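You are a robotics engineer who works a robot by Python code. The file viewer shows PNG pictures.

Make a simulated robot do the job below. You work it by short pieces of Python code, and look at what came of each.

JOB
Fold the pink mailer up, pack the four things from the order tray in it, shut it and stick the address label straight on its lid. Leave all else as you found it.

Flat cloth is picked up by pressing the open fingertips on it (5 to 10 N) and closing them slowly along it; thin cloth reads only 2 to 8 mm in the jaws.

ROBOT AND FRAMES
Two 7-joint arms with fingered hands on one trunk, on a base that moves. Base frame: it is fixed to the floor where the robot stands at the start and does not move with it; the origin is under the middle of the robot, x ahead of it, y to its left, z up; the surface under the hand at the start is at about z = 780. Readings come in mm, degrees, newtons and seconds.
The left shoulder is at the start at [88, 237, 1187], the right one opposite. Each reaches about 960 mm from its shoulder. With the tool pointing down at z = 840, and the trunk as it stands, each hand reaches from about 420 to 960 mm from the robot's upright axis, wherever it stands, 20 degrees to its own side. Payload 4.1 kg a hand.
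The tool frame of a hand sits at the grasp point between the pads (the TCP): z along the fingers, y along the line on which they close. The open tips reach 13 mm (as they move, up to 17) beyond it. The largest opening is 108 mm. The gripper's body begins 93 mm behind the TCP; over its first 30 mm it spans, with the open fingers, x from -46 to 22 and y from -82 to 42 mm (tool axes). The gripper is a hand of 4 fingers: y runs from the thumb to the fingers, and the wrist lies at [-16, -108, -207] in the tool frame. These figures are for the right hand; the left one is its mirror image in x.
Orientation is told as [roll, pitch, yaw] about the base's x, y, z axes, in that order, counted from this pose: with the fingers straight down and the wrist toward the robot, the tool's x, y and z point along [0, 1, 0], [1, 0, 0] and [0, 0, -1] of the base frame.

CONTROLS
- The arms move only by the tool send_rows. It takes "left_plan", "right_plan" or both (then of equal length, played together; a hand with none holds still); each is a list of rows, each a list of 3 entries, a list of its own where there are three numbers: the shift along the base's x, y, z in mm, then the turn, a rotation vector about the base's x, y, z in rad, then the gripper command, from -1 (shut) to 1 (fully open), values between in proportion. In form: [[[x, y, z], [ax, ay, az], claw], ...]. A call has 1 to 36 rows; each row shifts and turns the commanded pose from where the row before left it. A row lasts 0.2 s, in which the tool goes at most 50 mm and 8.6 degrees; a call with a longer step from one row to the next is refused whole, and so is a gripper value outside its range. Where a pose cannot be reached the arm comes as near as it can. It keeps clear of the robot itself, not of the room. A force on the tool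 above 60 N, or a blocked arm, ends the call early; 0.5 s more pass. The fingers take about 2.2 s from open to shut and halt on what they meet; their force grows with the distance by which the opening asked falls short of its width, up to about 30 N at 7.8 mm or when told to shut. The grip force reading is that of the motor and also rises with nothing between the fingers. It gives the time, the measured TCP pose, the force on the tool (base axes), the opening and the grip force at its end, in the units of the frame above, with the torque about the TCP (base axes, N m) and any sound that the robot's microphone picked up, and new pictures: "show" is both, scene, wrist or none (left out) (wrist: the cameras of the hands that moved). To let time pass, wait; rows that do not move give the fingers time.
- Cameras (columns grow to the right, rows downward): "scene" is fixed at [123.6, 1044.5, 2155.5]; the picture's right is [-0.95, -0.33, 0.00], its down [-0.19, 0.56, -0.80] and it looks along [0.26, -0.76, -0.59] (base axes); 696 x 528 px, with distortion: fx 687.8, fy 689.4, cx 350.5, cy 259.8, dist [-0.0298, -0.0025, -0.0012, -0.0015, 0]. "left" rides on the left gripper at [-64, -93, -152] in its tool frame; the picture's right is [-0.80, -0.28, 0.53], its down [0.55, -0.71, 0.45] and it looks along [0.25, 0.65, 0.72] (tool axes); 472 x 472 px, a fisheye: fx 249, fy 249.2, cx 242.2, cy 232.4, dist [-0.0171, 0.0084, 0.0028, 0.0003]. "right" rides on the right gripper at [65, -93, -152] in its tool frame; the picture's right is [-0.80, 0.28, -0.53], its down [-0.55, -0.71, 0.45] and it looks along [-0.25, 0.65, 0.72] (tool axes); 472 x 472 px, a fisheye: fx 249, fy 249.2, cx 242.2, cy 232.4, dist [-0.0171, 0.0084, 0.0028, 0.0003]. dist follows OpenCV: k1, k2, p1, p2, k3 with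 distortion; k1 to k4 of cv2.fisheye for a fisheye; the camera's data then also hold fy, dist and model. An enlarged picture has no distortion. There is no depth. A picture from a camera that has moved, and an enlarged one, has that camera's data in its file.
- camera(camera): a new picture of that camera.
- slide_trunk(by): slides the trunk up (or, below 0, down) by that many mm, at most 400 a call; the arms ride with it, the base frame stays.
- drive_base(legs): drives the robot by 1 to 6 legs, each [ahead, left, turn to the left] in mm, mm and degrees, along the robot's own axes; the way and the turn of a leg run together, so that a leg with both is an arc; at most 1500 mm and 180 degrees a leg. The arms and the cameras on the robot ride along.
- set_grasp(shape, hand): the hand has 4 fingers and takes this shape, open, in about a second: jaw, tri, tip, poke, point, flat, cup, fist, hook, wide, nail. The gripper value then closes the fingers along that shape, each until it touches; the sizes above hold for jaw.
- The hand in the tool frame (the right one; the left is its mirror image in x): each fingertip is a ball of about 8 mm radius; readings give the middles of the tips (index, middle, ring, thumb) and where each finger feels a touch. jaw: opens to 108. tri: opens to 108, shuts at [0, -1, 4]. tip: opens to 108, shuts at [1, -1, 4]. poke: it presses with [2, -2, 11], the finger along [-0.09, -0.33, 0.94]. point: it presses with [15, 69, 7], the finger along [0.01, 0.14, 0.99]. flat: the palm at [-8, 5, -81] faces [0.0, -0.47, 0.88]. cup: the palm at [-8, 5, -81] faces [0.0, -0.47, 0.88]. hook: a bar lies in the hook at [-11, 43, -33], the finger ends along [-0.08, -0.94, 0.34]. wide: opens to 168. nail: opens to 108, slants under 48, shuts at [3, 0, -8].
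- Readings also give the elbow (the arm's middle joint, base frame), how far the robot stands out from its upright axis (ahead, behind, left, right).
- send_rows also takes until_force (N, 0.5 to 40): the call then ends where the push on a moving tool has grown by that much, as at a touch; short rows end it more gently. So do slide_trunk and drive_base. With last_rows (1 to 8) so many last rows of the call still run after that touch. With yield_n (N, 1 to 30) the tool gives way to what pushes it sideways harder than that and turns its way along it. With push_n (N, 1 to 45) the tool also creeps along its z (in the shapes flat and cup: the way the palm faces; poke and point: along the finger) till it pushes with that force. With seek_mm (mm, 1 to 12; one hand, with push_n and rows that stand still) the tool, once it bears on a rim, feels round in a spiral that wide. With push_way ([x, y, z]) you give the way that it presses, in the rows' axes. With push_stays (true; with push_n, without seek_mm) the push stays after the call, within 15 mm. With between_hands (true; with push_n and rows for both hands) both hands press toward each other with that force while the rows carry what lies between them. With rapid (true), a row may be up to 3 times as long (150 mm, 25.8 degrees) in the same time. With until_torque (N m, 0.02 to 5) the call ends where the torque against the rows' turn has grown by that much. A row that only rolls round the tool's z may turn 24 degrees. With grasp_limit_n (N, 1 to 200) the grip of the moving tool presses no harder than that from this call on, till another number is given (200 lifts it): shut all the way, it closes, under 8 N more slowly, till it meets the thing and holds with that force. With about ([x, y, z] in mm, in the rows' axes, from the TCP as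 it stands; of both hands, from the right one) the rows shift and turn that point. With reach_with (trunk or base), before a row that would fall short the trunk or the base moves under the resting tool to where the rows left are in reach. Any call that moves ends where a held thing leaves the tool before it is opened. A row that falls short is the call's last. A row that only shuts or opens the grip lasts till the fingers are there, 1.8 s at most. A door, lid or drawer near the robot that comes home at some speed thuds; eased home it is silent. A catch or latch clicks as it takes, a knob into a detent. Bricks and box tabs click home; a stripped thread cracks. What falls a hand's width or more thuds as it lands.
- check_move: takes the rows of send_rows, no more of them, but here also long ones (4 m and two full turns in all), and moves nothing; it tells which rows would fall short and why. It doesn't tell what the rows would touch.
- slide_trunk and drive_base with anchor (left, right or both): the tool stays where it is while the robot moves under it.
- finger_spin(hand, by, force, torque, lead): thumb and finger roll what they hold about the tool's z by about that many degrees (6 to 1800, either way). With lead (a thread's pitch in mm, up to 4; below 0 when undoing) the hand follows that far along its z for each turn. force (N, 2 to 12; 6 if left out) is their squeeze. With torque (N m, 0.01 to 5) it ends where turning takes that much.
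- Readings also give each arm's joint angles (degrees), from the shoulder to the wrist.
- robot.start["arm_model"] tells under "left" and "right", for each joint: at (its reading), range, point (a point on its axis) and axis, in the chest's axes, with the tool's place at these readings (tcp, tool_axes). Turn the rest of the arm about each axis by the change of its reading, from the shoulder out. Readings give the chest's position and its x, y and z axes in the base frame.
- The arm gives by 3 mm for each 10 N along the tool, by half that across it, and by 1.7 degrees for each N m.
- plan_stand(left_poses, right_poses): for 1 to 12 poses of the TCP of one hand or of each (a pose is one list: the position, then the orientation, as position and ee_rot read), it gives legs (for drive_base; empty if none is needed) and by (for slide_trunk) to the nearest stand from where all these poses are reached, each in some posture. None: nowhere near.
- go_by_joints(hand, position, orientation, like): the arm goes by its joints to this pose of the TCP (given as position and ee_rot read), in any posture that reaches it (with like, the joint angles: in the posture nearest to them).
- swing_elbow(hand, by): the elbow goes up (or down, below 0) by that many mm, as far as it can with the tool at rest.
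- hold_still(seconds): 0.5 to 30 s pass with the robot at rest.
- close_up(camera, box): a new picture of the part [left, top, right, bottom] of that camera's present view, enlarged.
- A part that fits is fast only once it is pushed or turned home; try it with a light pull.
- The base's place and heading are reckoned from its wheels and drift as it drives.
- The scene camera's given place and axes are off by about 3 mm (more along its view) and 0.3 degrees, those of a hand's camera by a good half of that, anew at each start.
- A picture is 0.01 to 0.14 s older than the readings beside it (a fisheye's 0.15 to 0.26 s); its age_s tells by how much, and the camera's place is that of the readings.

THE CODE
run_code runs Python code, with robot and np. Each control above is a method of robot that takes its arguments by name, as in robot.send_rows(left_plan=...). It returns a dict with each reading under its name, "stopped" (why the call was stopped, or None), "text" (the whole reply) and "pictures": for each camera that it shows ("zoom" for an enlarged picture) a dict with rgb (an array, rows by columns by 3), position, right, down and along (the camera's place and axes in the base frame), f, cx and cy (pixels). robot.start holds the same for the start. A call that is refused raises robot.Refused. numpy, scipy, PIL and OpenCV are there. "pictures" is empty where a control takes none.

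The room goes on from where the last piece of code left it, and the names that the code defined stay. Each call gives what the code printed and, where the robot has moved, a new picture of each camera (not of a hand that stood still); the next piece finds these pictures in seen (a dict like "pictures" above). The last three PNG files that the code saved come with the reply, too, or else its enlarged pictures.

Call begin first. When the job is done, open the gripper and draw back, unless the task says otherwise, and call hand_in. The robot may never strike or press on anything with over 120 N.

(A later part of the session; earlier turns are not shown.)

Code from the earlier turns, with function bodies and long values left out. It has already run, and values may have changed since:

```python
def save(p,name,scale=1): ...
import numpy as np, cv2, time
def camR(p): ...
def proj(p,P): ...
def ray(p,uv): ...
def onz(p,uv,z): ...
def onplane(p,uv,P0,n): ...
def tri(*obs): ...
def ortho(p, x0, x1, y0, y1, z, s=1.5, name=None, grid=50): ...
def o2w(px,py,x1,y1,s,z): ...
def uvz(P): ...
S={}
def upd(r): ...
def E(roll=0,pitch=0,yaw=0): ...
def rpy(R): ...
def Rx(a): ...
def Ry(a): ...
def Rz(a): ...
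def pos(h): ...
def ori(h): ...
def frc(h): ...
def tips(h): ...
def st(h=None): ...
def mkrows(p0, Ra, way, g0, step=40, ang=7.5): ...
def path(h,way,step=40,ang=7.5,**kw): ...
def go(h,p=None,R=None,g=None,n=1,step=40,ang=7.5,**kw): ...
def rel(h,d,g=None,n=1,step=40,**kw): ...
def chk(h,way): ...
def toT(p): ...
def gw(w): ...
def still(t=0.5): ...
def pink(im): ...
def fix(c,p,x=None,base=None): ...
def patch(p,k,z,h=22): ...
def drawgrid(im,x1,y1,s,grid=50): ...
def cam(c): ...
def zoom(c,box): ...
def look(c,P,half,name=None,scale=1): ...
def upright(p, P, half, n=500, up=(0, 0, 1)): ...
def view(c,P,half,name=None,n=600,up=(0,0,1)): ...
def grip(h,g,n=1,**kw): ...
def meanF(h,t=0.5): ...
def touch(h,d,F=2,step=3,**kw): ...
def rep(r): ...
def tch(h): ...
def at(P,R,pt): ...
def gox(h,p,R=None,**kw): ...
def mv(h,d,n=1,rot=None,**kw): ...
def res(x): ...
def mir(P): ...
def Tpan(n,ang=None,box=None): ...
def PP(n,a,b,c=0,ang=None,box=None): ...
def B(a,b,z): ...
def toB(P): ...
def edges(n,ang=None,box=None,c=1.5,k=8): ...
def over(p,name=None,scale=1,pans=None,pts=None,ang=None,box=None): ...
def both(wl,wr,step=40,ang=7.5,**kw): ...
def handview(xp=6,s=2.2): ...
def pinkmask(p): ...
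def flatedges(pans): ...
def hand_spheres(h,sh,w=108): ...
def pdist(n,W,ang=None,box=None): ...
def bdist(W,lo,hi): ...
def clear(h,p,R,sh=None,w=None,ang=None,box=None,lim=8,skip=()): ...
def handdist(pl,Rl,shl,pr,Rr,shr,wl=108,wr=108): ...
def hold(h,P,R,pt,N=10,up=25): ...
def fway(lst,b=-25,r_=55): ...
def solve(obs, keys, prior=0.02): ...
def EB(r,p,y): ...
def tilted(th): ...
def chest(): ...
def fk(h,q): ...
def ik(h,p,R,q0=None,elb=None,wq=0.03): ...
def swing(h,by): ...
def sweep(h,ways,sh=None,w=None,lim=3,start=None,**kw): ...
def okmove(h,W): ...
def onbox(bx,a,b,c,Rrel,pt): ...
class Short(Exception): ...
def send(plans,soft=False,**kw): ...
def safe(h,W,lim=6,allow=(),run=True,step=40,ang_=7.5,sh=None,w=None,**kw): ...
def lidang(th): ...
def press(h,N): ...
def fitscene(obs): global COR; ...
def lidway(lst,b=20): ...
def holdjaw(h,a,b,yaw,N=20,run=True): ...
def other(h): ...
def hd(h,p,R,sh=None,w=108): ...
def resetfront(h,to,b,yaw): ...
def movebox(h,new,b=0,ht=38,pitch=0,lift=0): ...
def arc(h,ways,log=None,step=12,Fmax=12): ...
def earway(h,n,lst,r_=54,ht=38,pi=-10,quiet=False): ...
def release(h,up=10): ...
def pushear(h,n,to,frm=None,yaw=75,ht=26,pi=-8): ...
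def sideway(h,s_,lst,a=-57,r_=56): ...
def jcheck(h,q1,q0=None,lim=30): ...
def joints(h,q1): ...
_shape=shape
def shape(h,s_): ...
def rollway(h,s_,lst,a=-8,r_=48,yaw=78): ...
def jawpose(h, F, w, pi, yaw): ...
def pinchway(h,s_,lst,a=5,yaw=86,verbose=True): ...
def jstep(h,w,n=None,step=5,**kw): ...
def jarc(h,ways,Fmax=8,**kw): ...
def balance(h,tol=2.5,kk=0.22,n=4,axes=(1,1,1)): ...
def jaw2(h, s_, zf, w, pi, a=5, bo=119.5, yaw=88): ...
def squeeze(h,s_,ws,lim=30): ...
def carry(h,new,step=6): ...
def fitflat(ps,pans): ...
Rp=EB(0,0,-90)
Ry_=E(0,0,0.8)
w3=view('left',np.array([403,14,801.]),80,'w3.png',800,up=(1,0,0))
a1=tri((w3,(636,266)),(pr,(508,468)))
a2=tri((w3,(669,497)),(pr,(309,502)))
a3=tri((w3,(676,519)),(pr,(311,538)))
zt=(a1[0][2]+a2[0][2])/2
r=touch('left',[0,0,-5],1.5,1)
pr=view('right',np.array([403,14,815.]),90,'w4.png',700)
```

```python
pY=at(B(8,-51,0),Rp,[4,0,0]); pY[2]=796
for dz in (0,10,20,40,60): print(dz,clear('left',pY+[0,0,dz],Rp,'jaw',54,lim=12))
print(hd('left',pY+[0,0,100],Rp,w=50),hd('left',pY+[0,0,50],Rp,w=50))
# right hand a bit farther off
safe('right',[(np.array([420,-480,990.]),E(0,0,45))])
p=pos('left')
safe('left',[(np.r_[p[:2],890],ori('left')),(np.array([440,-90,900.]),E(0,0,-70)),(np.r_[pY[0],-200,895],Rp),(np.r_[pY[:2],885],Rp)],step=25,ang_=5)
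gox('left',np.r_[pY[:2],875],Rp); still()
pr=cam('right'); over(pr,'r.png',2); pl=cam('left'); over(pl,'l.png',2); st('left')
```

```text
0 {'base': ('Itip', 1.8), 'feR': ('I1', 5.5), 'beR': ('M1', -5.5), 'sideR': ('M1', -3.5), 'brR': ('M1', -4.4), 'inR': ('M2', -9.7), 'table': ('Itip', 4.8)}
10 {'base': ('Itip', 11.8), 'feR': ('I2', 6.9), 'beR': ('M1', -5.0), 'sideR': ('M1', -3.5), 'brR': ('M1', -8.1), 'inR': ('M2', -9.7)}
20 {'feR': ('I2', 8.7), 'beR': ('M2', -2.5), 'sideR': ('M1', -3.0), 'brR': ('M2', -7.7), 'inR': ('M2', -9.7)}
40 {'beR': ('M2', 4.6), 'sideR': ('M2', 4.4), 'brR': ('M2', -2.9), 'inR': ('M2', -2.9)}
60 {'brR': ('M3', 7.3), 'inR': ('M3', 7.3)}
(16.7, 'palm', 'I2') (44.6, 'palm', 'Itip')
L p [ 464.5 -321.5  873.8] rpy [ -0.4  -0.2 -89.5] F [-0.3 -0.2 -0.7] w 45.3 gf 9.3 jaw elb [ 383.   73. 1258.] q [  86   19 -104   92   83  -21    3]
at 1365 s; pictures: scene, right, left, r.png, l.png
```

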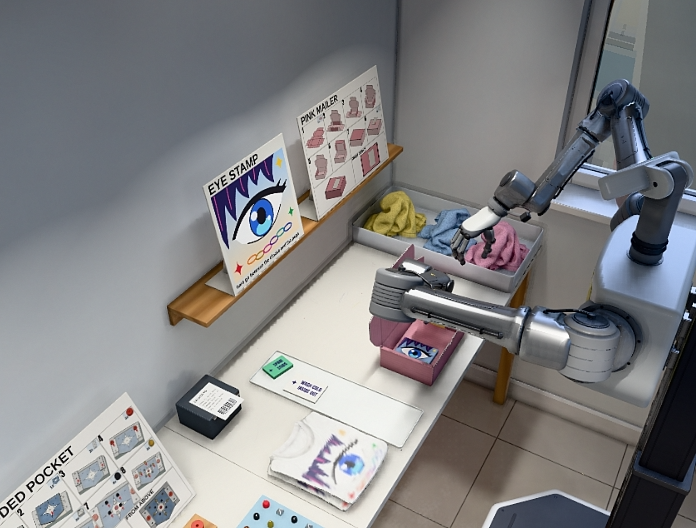

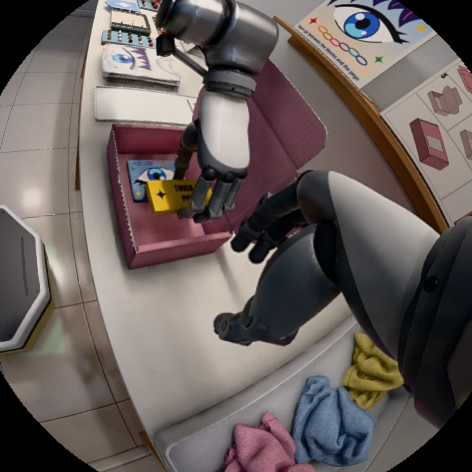

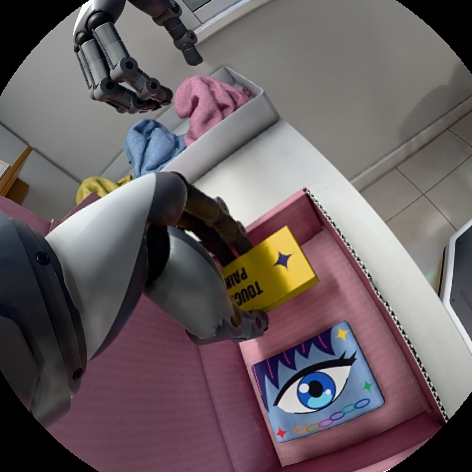

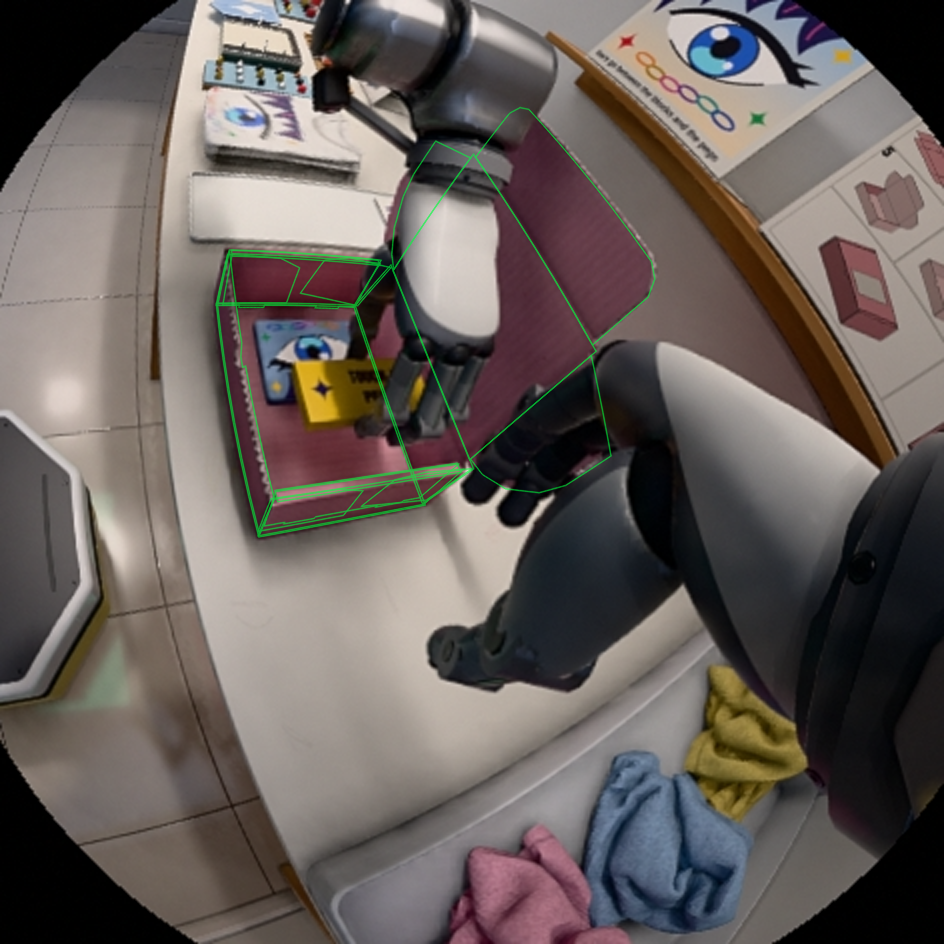

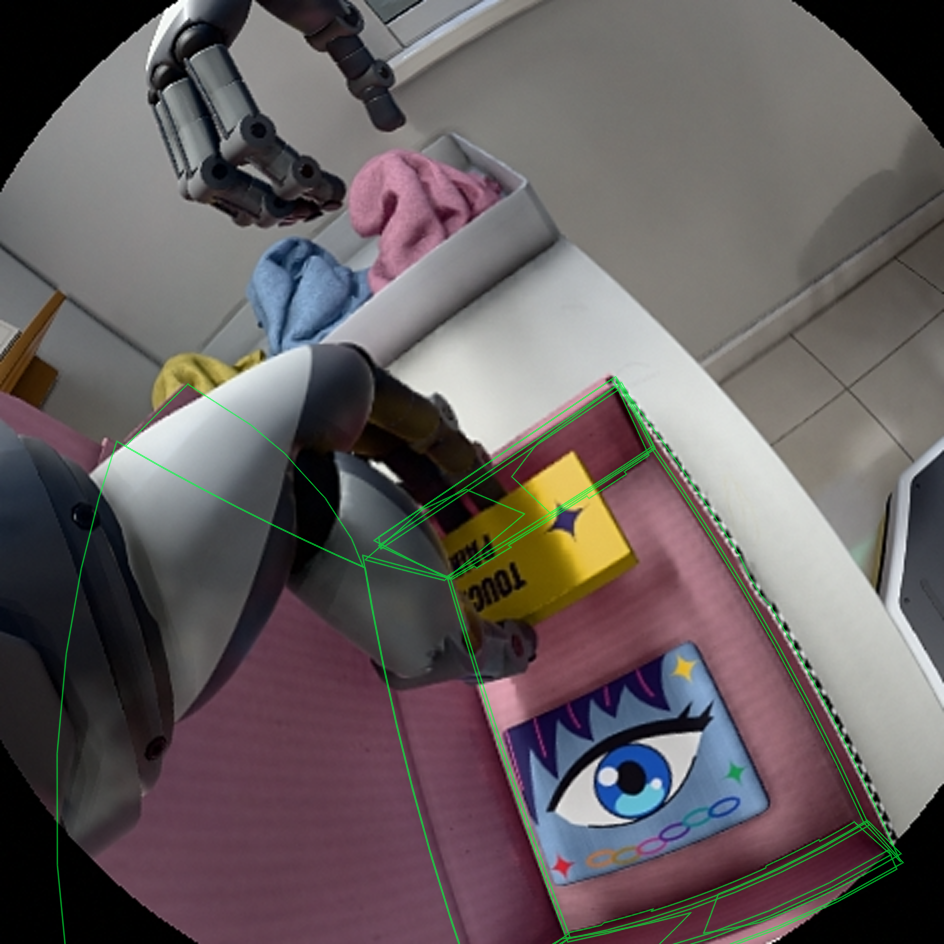

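```python
for px in [(505,731),(697,642),(771,806),(560,886)]: print(toB(onz(pl,np.array(px)/2-.25,797)).round(1))
for px in [(613,376),(497,445),(655,450)]: print('wall',toB(onz(pl,np.array(px)/2-.25,853)).round(1),toB(onz(pl,np.array(px)/2-.25,783)).round(1))
for pi in (-8,-12,-16,-20):
    R=EB(0,pi,-90); p=at(B(8,-17.5,3+9.5),R,[4,-34,3])
    print(pi,toB(p).round(1),[clear('left',p+[0,0,dz],R,'jaw',52,lim=6,skip=('base','table','beR','feR','sideR')) for dz in (0,20,40)])
```

```text
[62.6 -5.5 17. ]
[-43.8  -2.6  17. ]
[-41.8  82.6  17. ]
[62.2 82.6 17. ]
wall [ -75.6 -116.4   73. ] [ -82.4 -180.7    3. ]
wall [  -9.2 -121.8   73. ] [  10.4 -188.2    3. ]
wall [-71.1 -68.5  73. ] [ -76.1 -113.8    3. ]
-8 [  4.  -50.8  20.2] [{'brR': ('M1', -2.2), 'inR': ('M1', -4.6)}, {'brR': ('M2', -0.9), 'inR': ('M2', -0.9)}, {'brR': ('M2', 3.9), 'inR': ('M2', 3.9)}]
-12 [  4.  -50.1  22.5] [{'brR': ('M1', -0.6), 'inR': ('M1', -0.6)}, {'brR': ('M2', 2.9), 'inR': ('M2', 2.9)}, {}]
-16 [  4.  -49.4  24.8] [{'brR': ('M2', 4.4), 'inR': ('M2', 4.4)}, {}, {}]
-20 [  4.  -48.4  26.9] [{}, {}, {}]
at 1365 s; pictures: none, as the robot has not moved
```

```python
R=EB(0,-13,-90); pY=at(B(8,-16.5,3+9.5),R,[4,-33,3])
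go('left',pY+[0,0,75],R); gox('left',pY+[0,0,60],R)
r=touch('left',[0,0,-48],1.5,4); print(r['stopped'],toB(pos('left')),tch('left'))
if not r['stopped']:
    print(toB(tips('left')))
    r=touch('left',[0,0,-16],1.5,2); print(r['stopped'])
st('left'); print(tch('left'),toB(tips('left')))
pl=cam('left'); save(pl,'l.png',2)
```

```text
None [  4.62 -48.39  36.2 ] {'I': [458.0, -345.6, 818.3], 'M': [474.3, -343.6, 818.2], 'R': [492.5, -343.3, 821.8], 'T': [468.7, -296.6, 807.7]}
[[ -3.86 -78.7   39.34]
 [ 13.44 -79.02  39.32]
 [ 31.24 -77.54  43.09]
 [  7.7  -19.29  26.25]]
stopped in row 8 (left hand): the force on the tool changed by as much as was asked; the commanded pose now lies on the row's line, as far along as the tool got
L p [ 464.9 -321.1  803.6] rpy [  0.1 -12.9 -89.7] F [-0.1  0.7 -0.3] w 46.1 gf 10.3 jaw elb [ 363.  103. 1160.] q [ 71  20 -99  86  85 -12 -15]
{'I': [456.8, -346.9, 805.8], 'M': [474.0, -345.5, 805.3], 'R': [491.8, -343.7, 808.7], 'T': [468.2, -297.4, 795.4]} [[ -4.85 -79.91  26.74]
 [ 12.45 -80.22  26.72]
 [ 30.25 -78.75  30.49]
 [  6.71 -20.5   13.65]]
at 1374 s; pictures: scene, left, l.png
```

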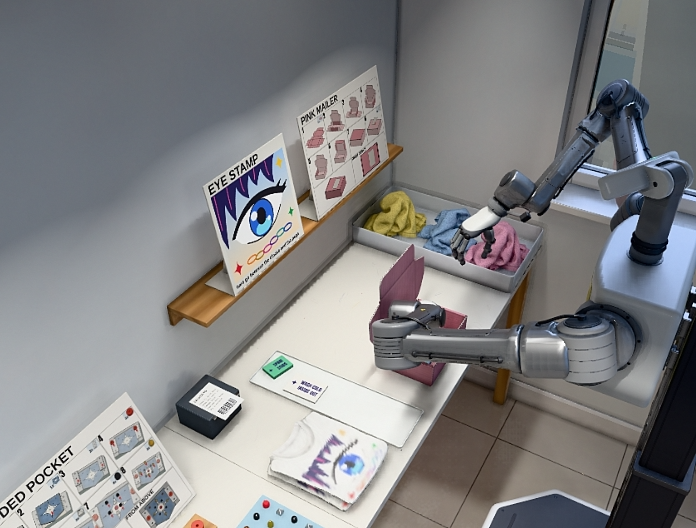

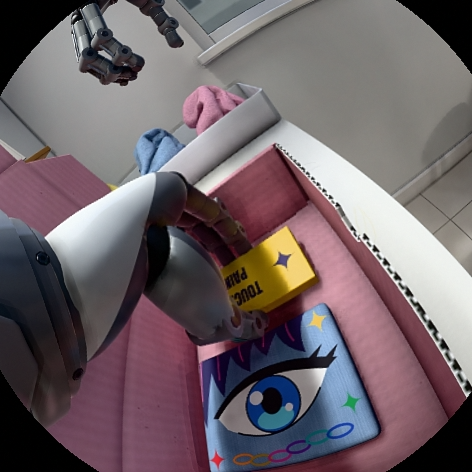

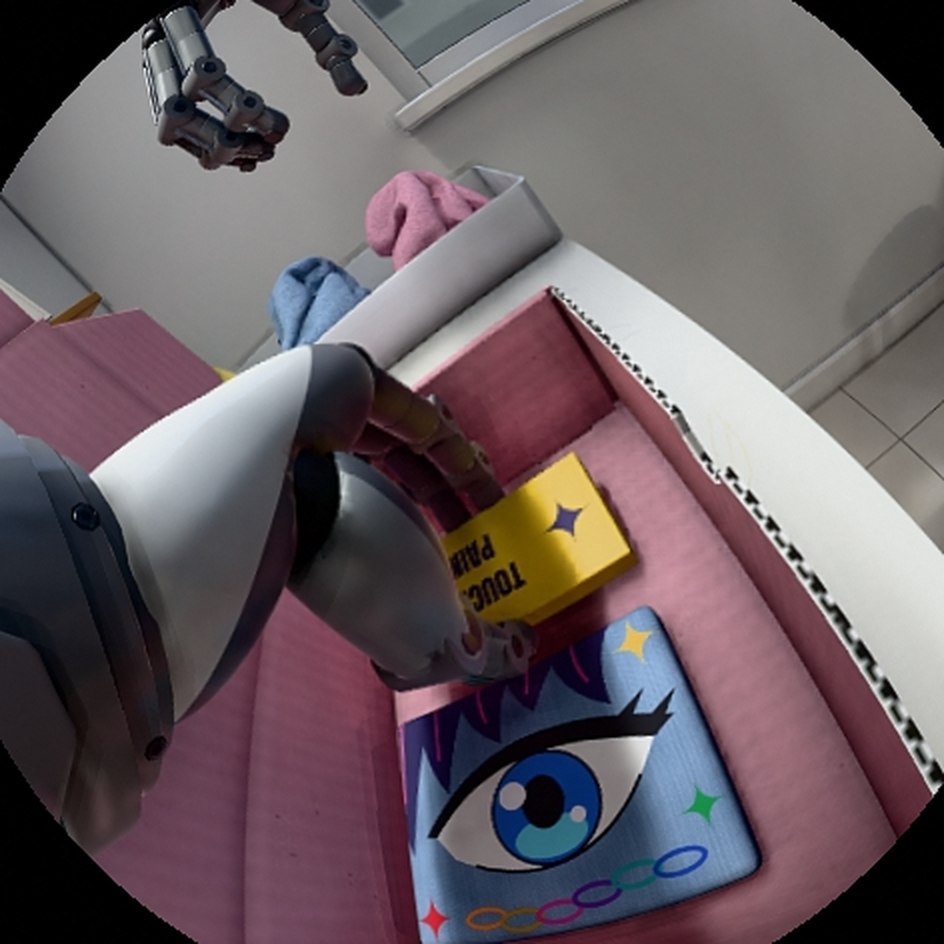

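```python
mv('left',[0,1,0.5],1)
grip('left',gw(56),3); print(tch('left'),meanF('left'))
mv('left',[0,1,20],4); print(tch('left')); mv('left',[0,3,60],4); still()
pl=cam('left'); save(pl,'l.png',1)
Rc=E(0,0,-87.6); cC=np.array([666.4,27,0])
p=at(cC+[0,0,815],Rc,[2,0,0])
print(okmove('left',[(np.array([470,-100,910.]),Rc),(np.array([500,27,910.]),Rc),(np.r_[p[:2],880],Rc),(p,Rc)]))
safe('left',[(np.array([465,-310,910.]),Rc,gw(82)),(np.array([470,-100,910.]),Rc),(np.array([520,27,910.]),Rc),(np.r_[p[:2],880],Rc),(p,Rc)]); gox('left',p,Rc); still()
w3=view('left',np.array([666,27,788.]),80,'w3.png',800,up=(1,0,0)); st('left'); print(tips('left'))
```

```text
{'T': [464.1, -280.9, 786.0]} [ 0.   -0.94  1.33]
None
(True, 'every row is in reach')
L p [663.1  28.6 814.9] rpy [ -0.2   0.  -87.6] F [-0.1  0.6 -0.6] w 82.9 gf 0.0 jaw elb [ 356.  143. 1168.] q [ 68  25 -71  30 122 -65 -86]
[[655.91 -20.97 810.03]
 [673.24 -18.94 810.97]
 [693.36 -18.8  814.1 ]
 [666.58  77.87 811.68]]
at 1388 s; pictures: scene, left, l.png, w3.png
```

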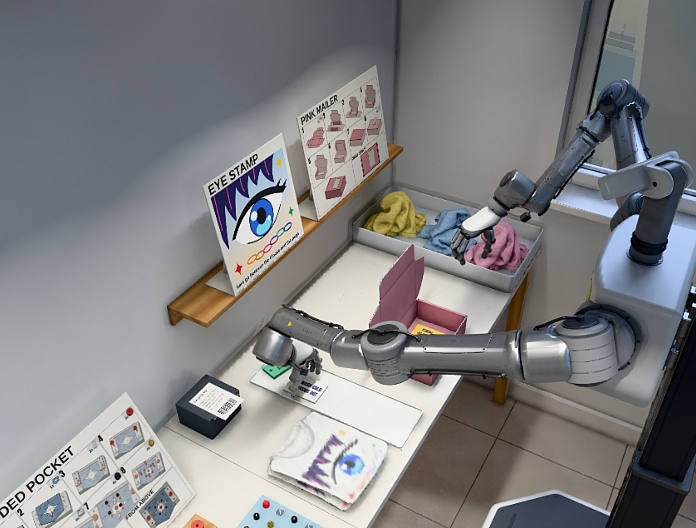

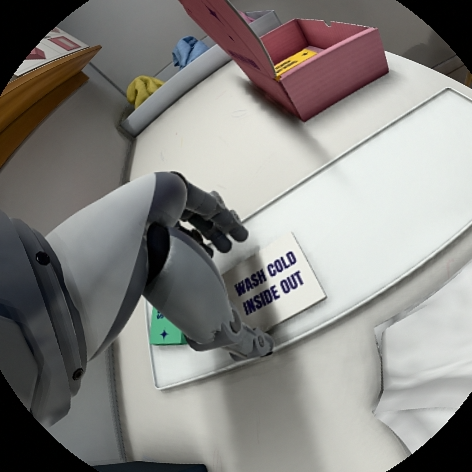

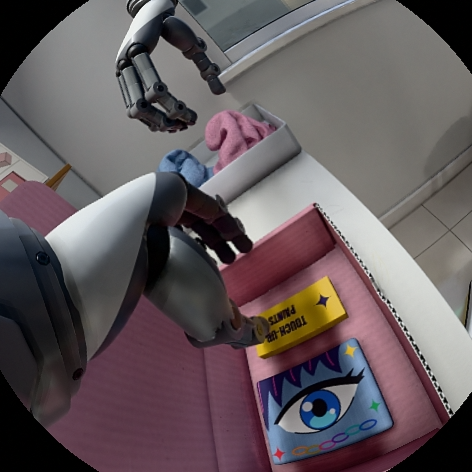

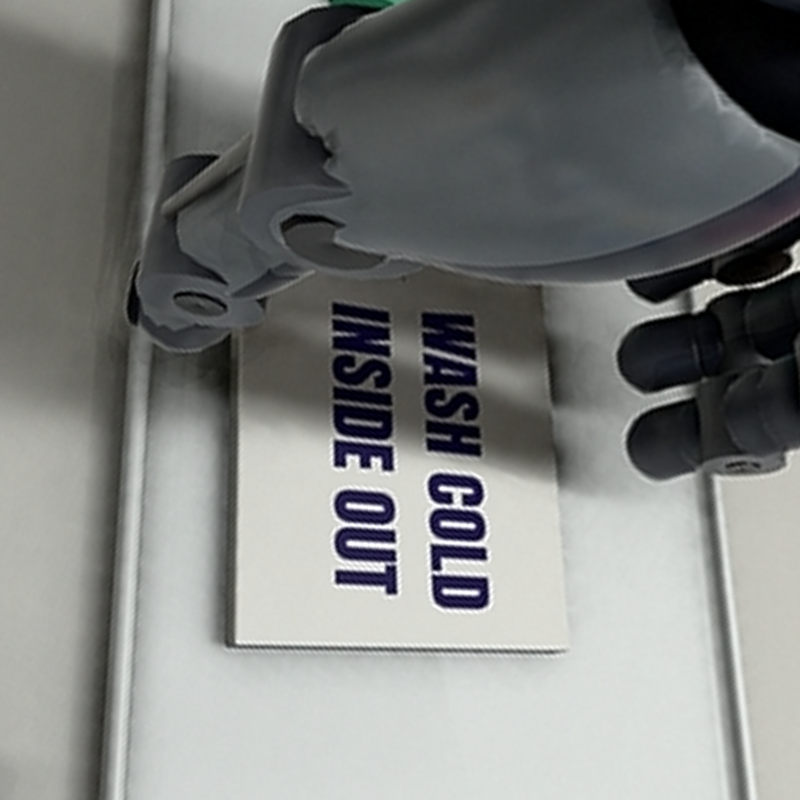

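```python
for nm,px,z in [('nl',(235,641),788),('nr',(568,647),788),('l',(240,340),788),('r',(541,290),788),('rimtop',(133,400),790),('rimtop',(122,600),790),('rimfoot',(146,400),783.5),('rimfoot',(136,600),783.5),('rimR',(718,520),790)]:
    print(nm,onz(w3,px,z).round(1))
pr=view('right',np.array([666,27,790.]),90,'w4.png',700)
```

```text
nl [617.  59. 788.]
nr [619.5 -11.1 788. ]
l [672.6  60.9 788. ]
r [697.7  -8.5 788. ]
rimtop [656.9  80.4 790. ]
rimtop [622.3  79.4 790. ]
rimfoot [659.5  76.6 783.5]
rimfoot [623.4  75.6 783.5]
rimR [649.4 -52.7 790. ]
at 1388 s; pictures: w4.png
```

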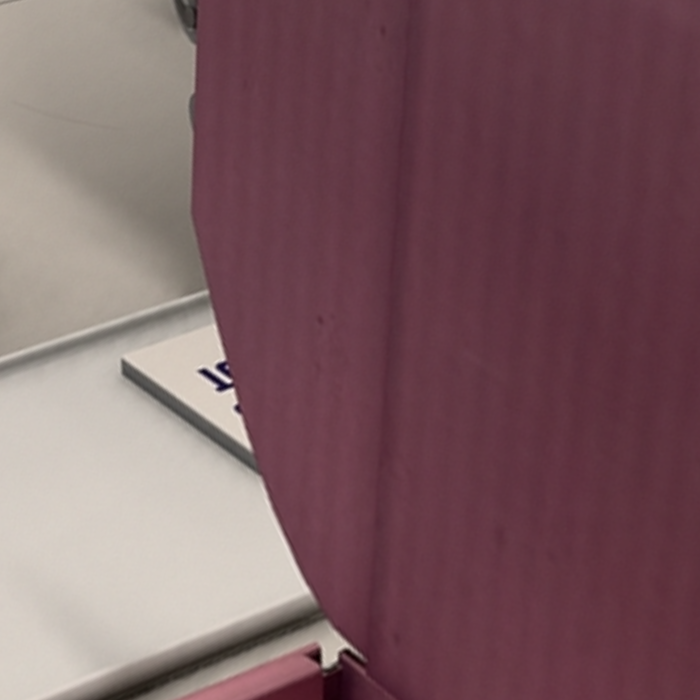

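```python
d=np.array([667.5,68.5,0])-np.r_[tips('left')[3][:2],0]
gox('left',pos('left')+d+[0,0,-10],Rc); print(tips('left'))
r=touch('left',[0,0,-12],1.2,1.5); print(r['stopped'],pos('left'),tch('left'),tips('left'))
```

```text
[[656.51 -30.67 800.62]
 [673.84 -28.61 801.59]
 [693.49 -29.25 805.55]
 [667.01  68.19 802.29]]
extra {'left hand out of reach, approached as far as the arm can': 'row 6 (row 6: the arm is stretched; short by 3.0 mm and 0.0 degrees)'}
L p [663.9  17.6 798.7] rpy [  0.    0.  -87.5] F [-0.4 -0.8 -0.1] w 82.9 gf 0.1 jaw elb [ 350.  110. 1138.] q [ 63  18 -39  23  90 -72 -87]
R p [ 416.4 -479.3  988.8] rpy [ 0.   0.1 45. ] F [-0.6 -0.5  0.1] w 54.0 gf 0.0 jaw elb [ 145. -726. 1421.] q [ 106   89 -147  128   20   -6   64]
Traceback (most recent call last):
  File "code131", line 4, in <module>
    r=touch('left',[0,0,-12],1.2,1.5); print(r['stopped'],pos('left'),tch('left'),tips('left'))
  File "code12", line 8, in touch
    return send({h:[[list(map(float,RT@d/n)),[0,0,0],GR[h]] for i in range(n)]},until_force=F,**kw)
  File "code45", line 11, in send
    if any('out of reach' in k for k in r) and not soft: st(); raise Short()
                                                               ^^^^^^^^^^^^^
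Short
at 1390 s; pictures: scene, left
```

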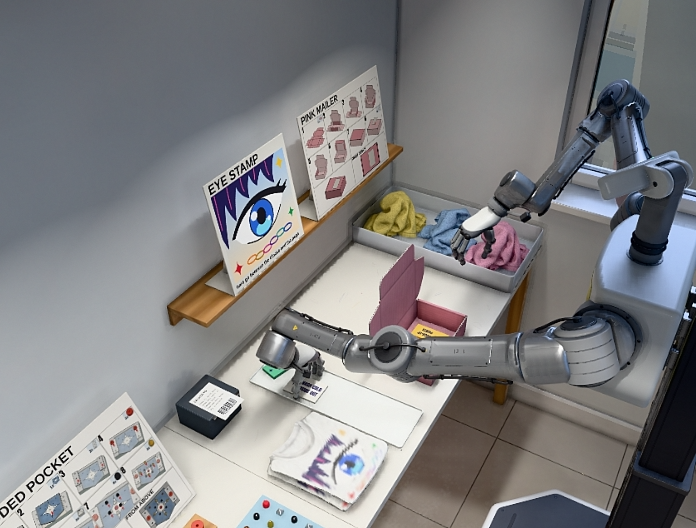

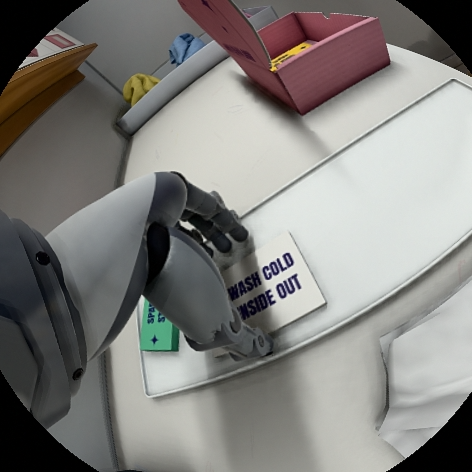

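```python
mv('left',[0,0,30],3)
print(S['chest position'],S['trunk travel left (down, up)'])
r=rep(robot.slide_trunk(by=-120,anchor='both')); print(r['stopped'],S['chest position']); st()
```

```text
[-112.4, -138.0, 1278.3] [-784.0, 156.0]
None [-112.3, -138.5, 1155.9]
L p [662.1  16.3 830.4] rpy [  0.1   0.  -87.5] F [ 0.5 -0.  -0.2] w 82.9 gf 0.0 jaw elb [ 336.  213. 1037.] q [ 60  33 -39  62  90 -80 -60]
R p [ 416.7 -478.4  991.5] rpy [ 0.  0. 45.] F [ 0.6 -0.9  0.2] w 54.0 gf 0.1 jaw elb [  78. -733. 1340.] q [ 133   98 -145  136   91  -26    9]
at 1393 s; pictures: scene, left
```

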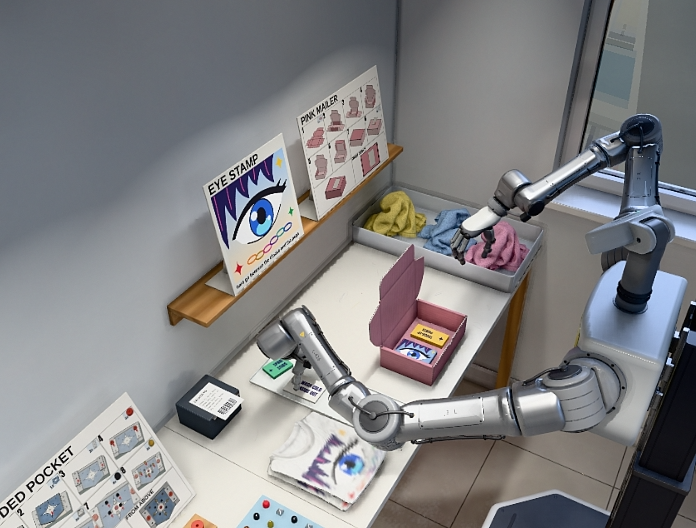

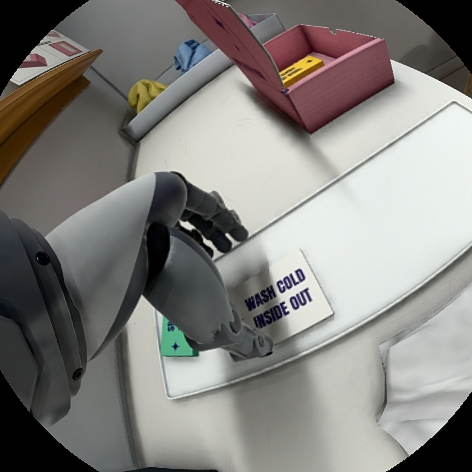

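```python
r=rep(robot.swing_elbow(hand='left',by=200)); st('left')
d=np.array([667.5,68.5,0])-np.r_[tips('left')[3][:2],0]
p=pos('left')+d; p[2]=806
gox('left',p,Rc); print(tips('left'))
r=touch('left',[0,0,-13.5],1.2,1.5); print(r['stopped'],pos('left'),tch('left'),tips('left'))
```

```text
extra {'left hand out of reach, approached as far as the arm can': 'row 1'}
L p [661.1  17.7 831.2] rpy [  0.1  -0.1 -87.5] F [0.3 0.8 0.5] w 82.9 gf 0.0 jaw elb [ 373.  177. 1197.] q [  91   37 -112   52  162  -55  -85]
[[656.67 -29.24 800.53]
 [674.   -27.24 801.5 ]
 [693.92 -27.05 805.67]
 [667.52  69.57 802.38]]
stopped in row 6 (left hand): the force on the tool changed by as much as was asked; the commanded pose now lies on the row's line, as far along as the tool got [664.66  21.05 796.1 ] {'M': [679.9, -27.5, 783.1]} [[657.43 -28.48 791.22]
 [675.04 -28.18 792.29]
 [694.69 -26.29 796.35]
 [668.28  70.23 792.49]]
at 1399 s; pictures: scene, left
```

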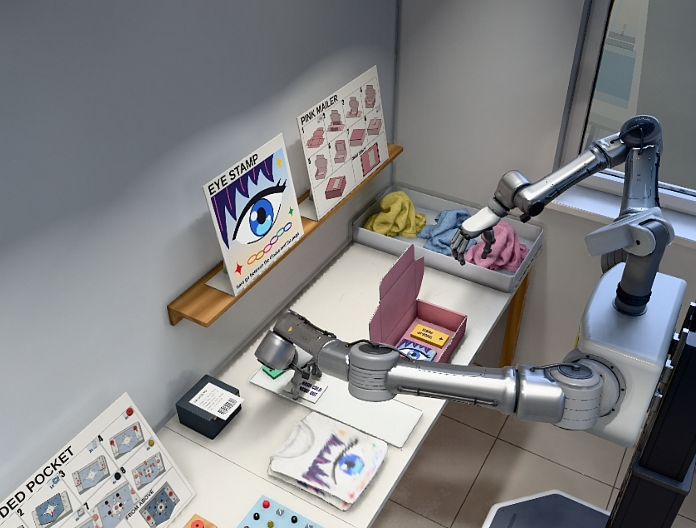

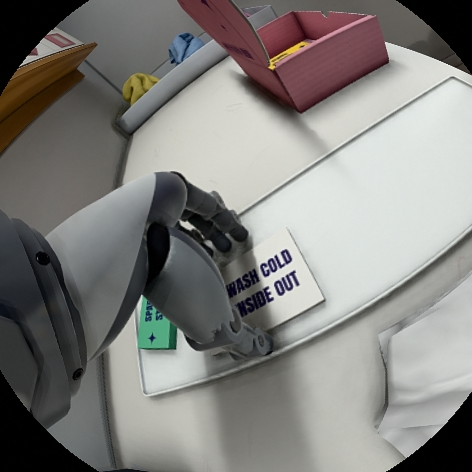

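```python
r=grip('left',gw(50),3,grasp_limit_n=6,push_n=2.5); print(r['stopped'],meanF('left')); st('left'); print(tch('left'),tips('left'))
w3=view('left',np.array([666,22,788.]),80,'w3.png',700,up=(1,0,0))
```

```text
None [-0.29 -0.09  2.62]
L p [663.3  21.5 797.7] rpy [ -0.1   0.1 -87.7] F [-0.2  1.2  3.3] w 66.5 gf 5.2 jaw elb [ 370.  193. 1153.] q [ 83  37 -97  51 145 -56 -79]
{'I': [656.0, -13.8, 790.7], 'M': [673.8, -13.2, 790.5], 'R': [692.6, -12.6, 790.6], 'T': [666.1, 56.3, 791.2]} [[655.91 -20.43 792.14]
 [675.27 -18.95 794.31]
 [692.91 -14.35 798.19]
 [665.75  61.33 794.86]]
at 1401 s; pictures: scene, left, w3.png
```

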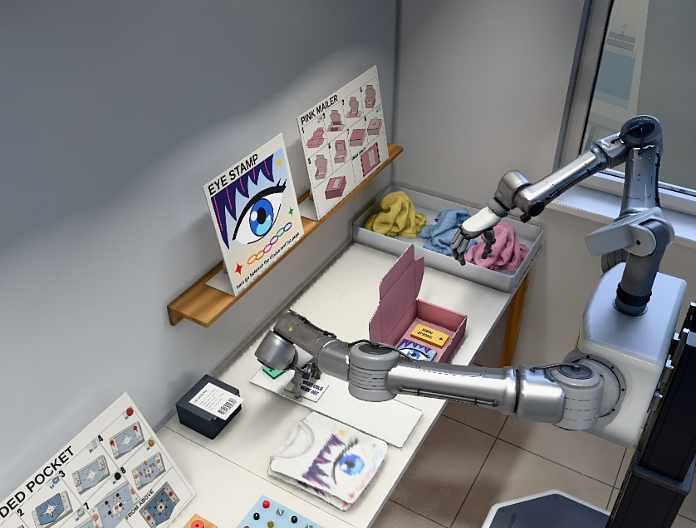

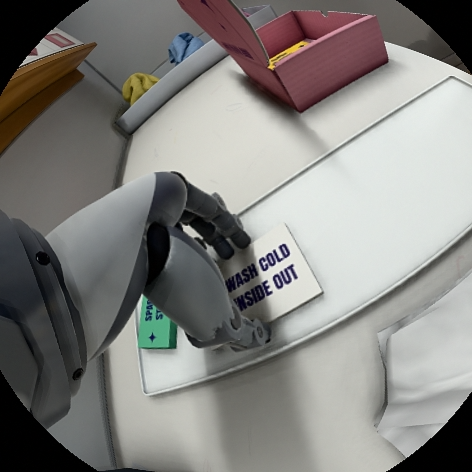

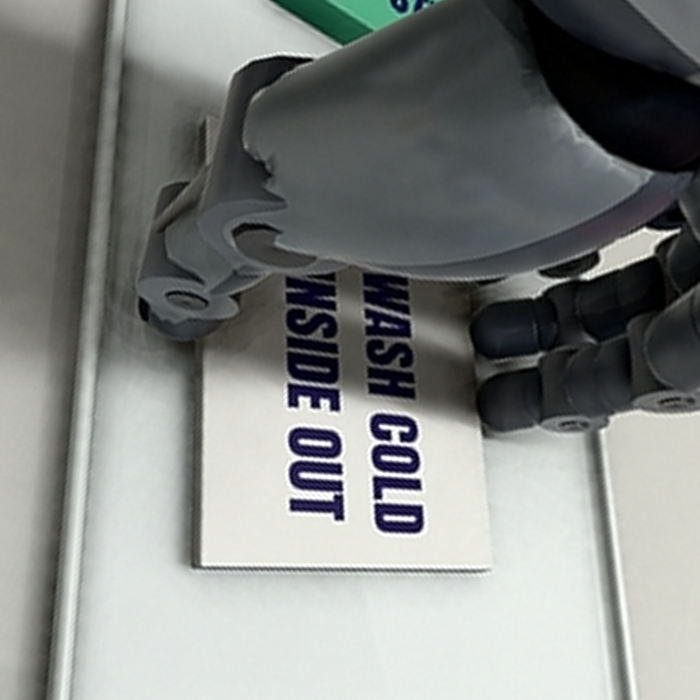

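```python
mv('left',[0,0,14],7); print(meanF('left',1)); st('left'); print(tch('left'),tips('left'))
w3=view('left',np.array([666,22,798.]),80,'w3.png',700,up=(1,0,0))
z=look('scene',np.array([666,22,798.]),90,'w4.png')
```

```text
[-0.1  -0.13 -0.17]
L p [662.4  21.8 808.6] rpy [ -0.1   0.1 -87.7] F [-0.6  0.2 -0.1] w 51.8 gf 5.3 jaw elb [ 362.  208. 1148.] q [ 82  39 -92  55 139 -57 -75]
{'I': [650.9, -13.1, 796.0], 'M': [668.9, -13.1, 795.7], 'T': [669.8, 56.9, 797.2]} [[655.99 -11.56 804.36]
 [673.12 -14.38 803.62]
 [691.51  -8.54 807.  ]
 [664.32  55.32 805.65]]
at 1404 s; pictures: scene, left, w3.png, w4.png
```

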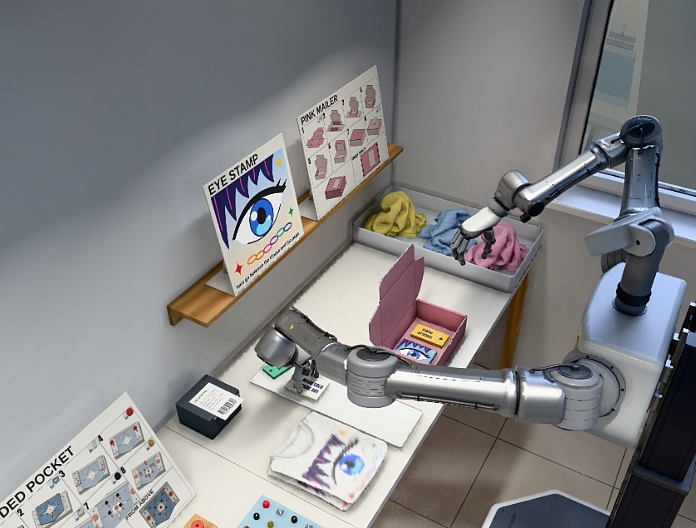

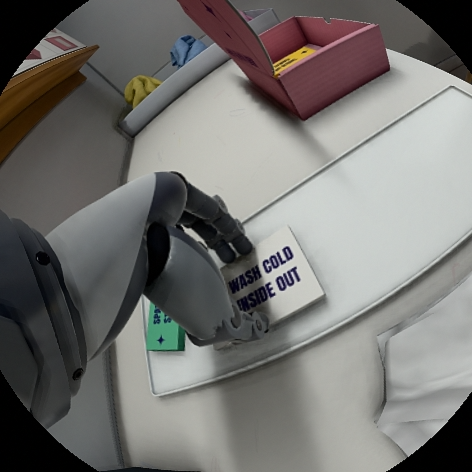

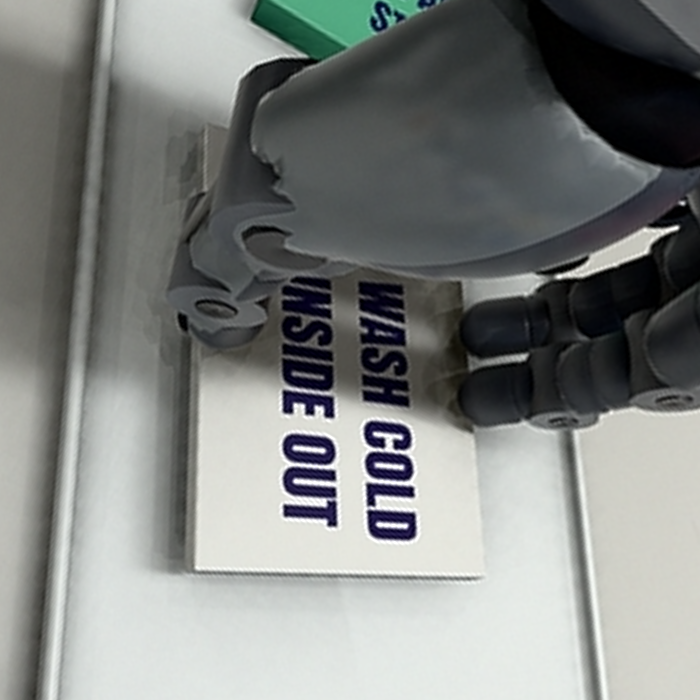

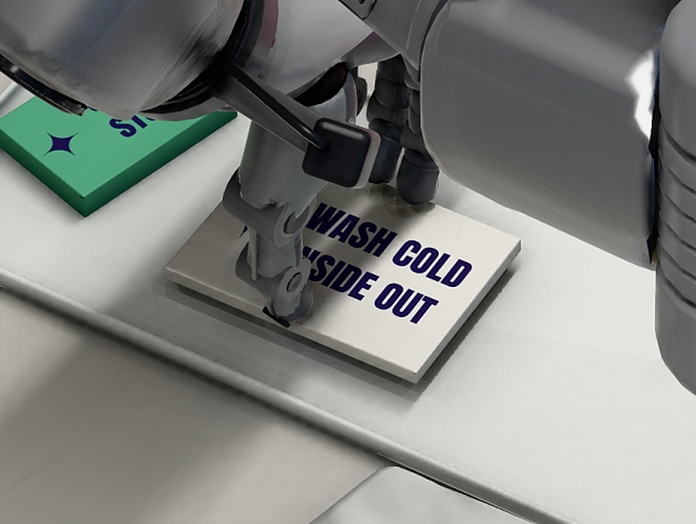

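```python
r=touch('left',[0,0,-10],1.0,1); print(r['stopped'],pos('left'))
grip('left',gw(80),3); mv('left',[0,0,35],4)
_shape('left','tri'); grip('left',gw(80),3); still(); st('left')
R=ori('left');p=pos('left'); print([(R.T@(t-p)).round(1) for t in tips('left')])
w3=view('left',np.array([666,22,790.]),80,'w3.png',700,up=(1,0,0))
```

```text
stopped in row 10 (left hand): the force on the tool changed by as much as was asked; the commanded pose now lies on the row's line, as far along as the tool got [664.05  22.56 801.7 ]
L p [662.6  21.7 837.4] rpy [ -0.1   0.1 -87.7] F [ 0.3 -0.3 -0.1] w 80.9 gf 0.1 tri elb [ 360.  213. 1168.] q [ 83  41 -91  58 138 -58 -73]
[array([-8.9, 46.8,  4.1]), array([10.3, 47.9,  4.1]), array([ 27.2,  -7.4, -59.9]), array([  4.3, -47.4,   2.8])]
at 1412 s; pictures: scene, left, w3.png
```

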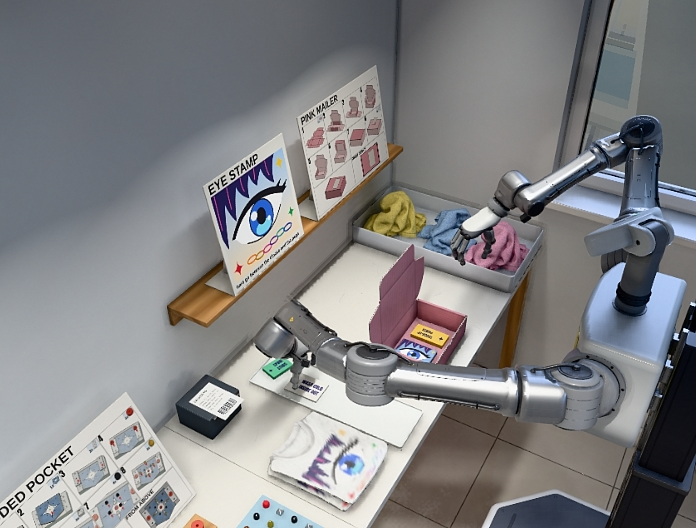

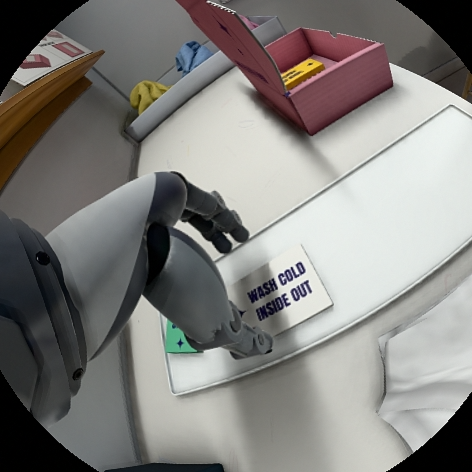

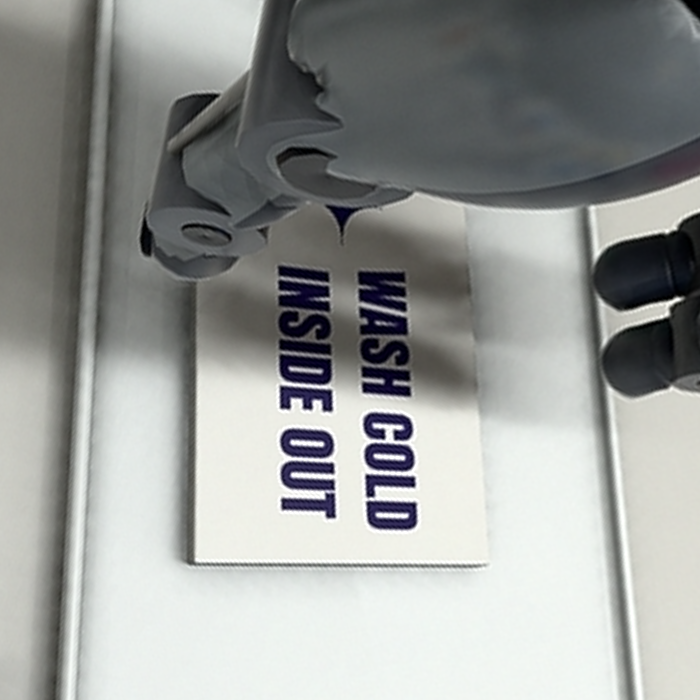

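```python
c=[onz(w3,px,790.3) for px in [(195,561),(488,562),(196,290),(466,220)]]; print(np.round(c,1))
hd_=np.degrees(np.arctan2(*(c[3]-c[1])[[1,0]])); cc=(c[0]+c[1])/2+50*np.array([np.cos(np.radians(hd_)),np.sin(np.radians(hd_)),0]); print(hd_,cc)
Rc=E(0,-0.8,hd_-90); p=at(cc,Rc,[2.5,0,0]); p[2]=806
gox('left',p,Rc); print(tips('left'))
r=touch('left',[0,0,-13.5],1.5,1.5); print(r['stopped'],pos('left'),tch('left'))
press('left',5); print(pos('left'),tips('left'))
r=grip('left',gw(55),3,grasp_limit_n=6); print(r['stopped'],meanF('left')); st('left'); print(tch('left'),tips('left'))
```

```text
[[617.   56.4 790.3]
 [619.8 -12.6 790.3]
 [674.6  58.9 790.3]
 [704.6 -10.2 790.3]]
1.6680441568967337 [668.35  23.34 790.3 ]
[[658.95 -23.34 803.37]
 [678.18 -23.87 803.35]
 [693.51  32.79 866.54]
 [669.35  71.21 803.33]]
stopped in row 8 (left hand): the force on the tool changed by as much as was asked; the commanded pose now lies on the row's line, as far along as the tool got [666.56  24.79 798.2 ] {'T': [667.2, 79.8, 790.0]}
press 3.1 {'M': [683.0, -24.1, 784.2], 'T': [667.4, 78.1, 786.1]}
[667.49  23.24 796.4 ] [[660.05 -23.87 792.97]
 [677.39 -24.72 793.16]
 [694.52  32.33 856.14]
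 [670.79  70.72 792.53]]
None [0.2  1.27 5.09]
L p [668.3  24.  797.6] rpy [  0.   -0.7 -88.1] F [0.  0.3 4.5] w 66.4 gf 4.9 tri elb [ 362.  197. 1133.] q [ 79  37 -88  49 138 -60 -78]
{'I': [659.9, -9.8, 790.3], 'M': [678.6, -8.9, 790.9], 'T': [669.8, 64.2, 788.4]} [[660.47 -16.11 793.29]
 [678.75 -15.1  794.08]
 [695.18  32.64 864.41]
 [670.86  65.79 793.99]]
at 1420 s; pictures: scene, left
```

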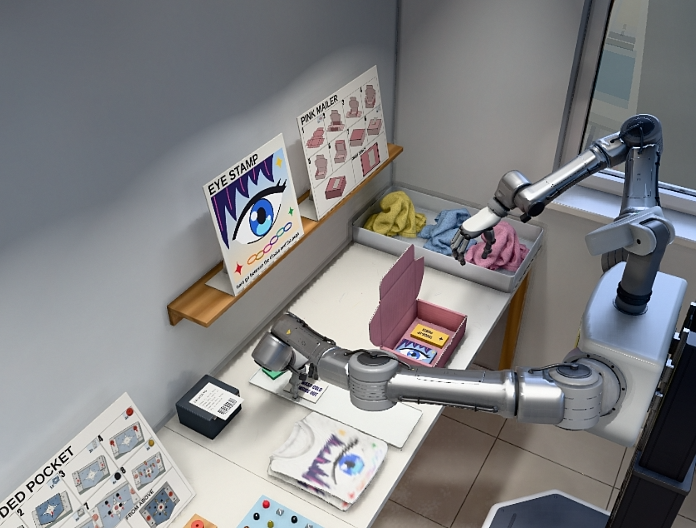

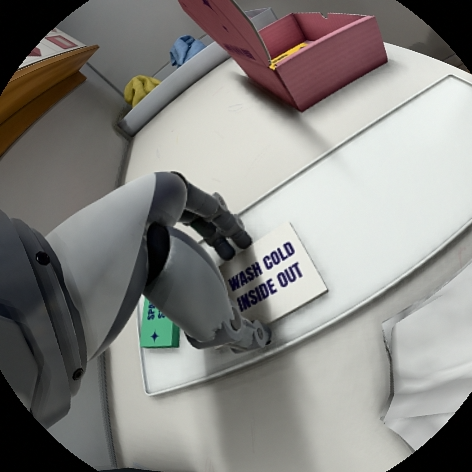

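```python
mv('left',[0,0,14],7); print(meanF('left',2)); st('left'); print(tch('left'),tips('left'))
z=look('scene',np.array([666,22,798.]),70,'w4.png')
```

```text
STOPPED: stopped in row 7 (left hand): the held thing left the tool; the commanded pose is now the measured one
L p [668.7  23.2 809.7] rpy [ -0.1  -0.9 -88.2] F [-0.2  0.4  1.1] w 54.3 gf 0.0 tri elb [ 365.  202. 1141.] q [ 80  38 -88  50 138 -60 -77]
R p [ 417.  -479.5  988.9] rpy [ 0.  0. 45.] F [-0.5  0.8  0.1] w 54.0 gf 0.1 jaw elb [  80. -728. 1336.] q [ 134   98 -146  136   91  -26    9]
Traceback (most recent call last):
  File "code138", line 2, in <module>
    mv('left',[0,0,14],7); print(meanF('left',2)); st('left'); print(tch('left'),tips('left'))
    ~~^^^^^^^^^^^^^^^^^^^
  File "code14", line 4, in mv
    return send({h:[[list(map(float,RT@np.array(d,float)/n)),rv,GR[h]] for i in range(n)]},**kw)
  File "code45", line 13, in send
    if 'as much as was asked' not in r['stopped'] and not soft: st(); raise Short(r['stopped'])
                                                                      ^^^^^^^^^^^^^^^^^^^^^^^^^
Short: stopped in row 7 (left hand): the held thing left the tool; the commanded pose is now the measured one
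at 1423 s; pictures: scene, left
```

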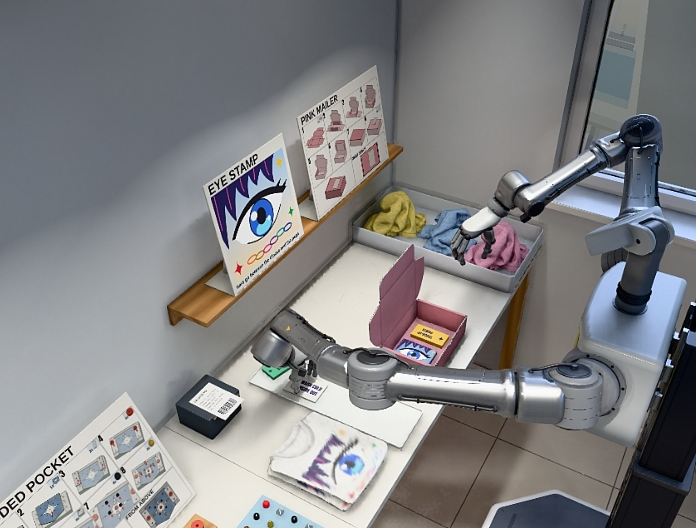

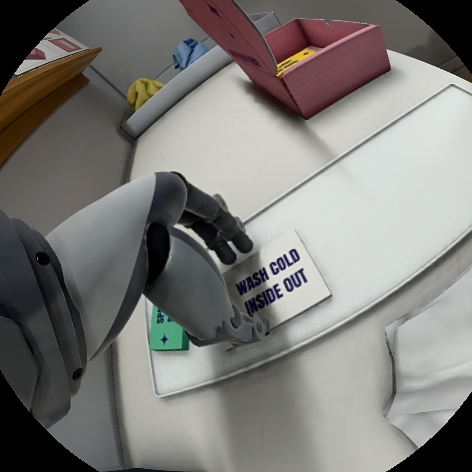

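```python
grip('left',gw(70),2); mv('left',[0,0,45],4)
_shape('left','nail')
for w in (80,70,62,56,50,44):
    grip('left',gw(w),2); T=[]
    for i in range(3):
        still(); R=ori('left');p=pos('left'); T.append([(R.T@(t-p)) for t in tips('left')])
    print(w,S['left_gripper_width'],np.mean(T,0).round(1).tolist())
    if w in (56,44): z=look('scene',pos('left')+[0,0,10],60,f'n{w}.png')
w3=view('left',np.array([666,22,790.]),80,'w3.png',700,up=(1,0,0))
```

```text
80 83.2 [[-0.3, 46.7, 4.1], [9.7, -4.2, -51.1], [27.0, -6.2, -60.3], [4.6, -46.8, 2.5]]
70 70.2 [[0.4, 44.0, 4.6], [9.7, -4.2, -51.1], [27.0, -6.2, -60.3], [4.4, -42.9, 1.7]]
62 65.2 [[-0.7, 30.7, -0.2], [9.4, -3.3, -61.5], [26.7, -4.8, -69.5], [2.1, -32.3, -1.3]]
56 56.4 [[-0.2, 35.3, -2.5], [9.8, -4.1, -50.9], [27.4, -8.0, -59.5], [2.6, -35.9, -5.1]]
50 50.0 [[-0.1, 32.1, -6.0], [10.2, -4.3, -50.1], [27.5, -7.9, -60.2], [2.4, -32.2, -7.8]]
44 44.2 [[-0.9, 29.3, -7.4], [10.3, -4.2, -50.7], [27.9, -8.5, -60.4], [1.3, -31.5, -8.8]]
at 1443 s; pictures: scene, left, n56.png, n44.png, w3.png
```

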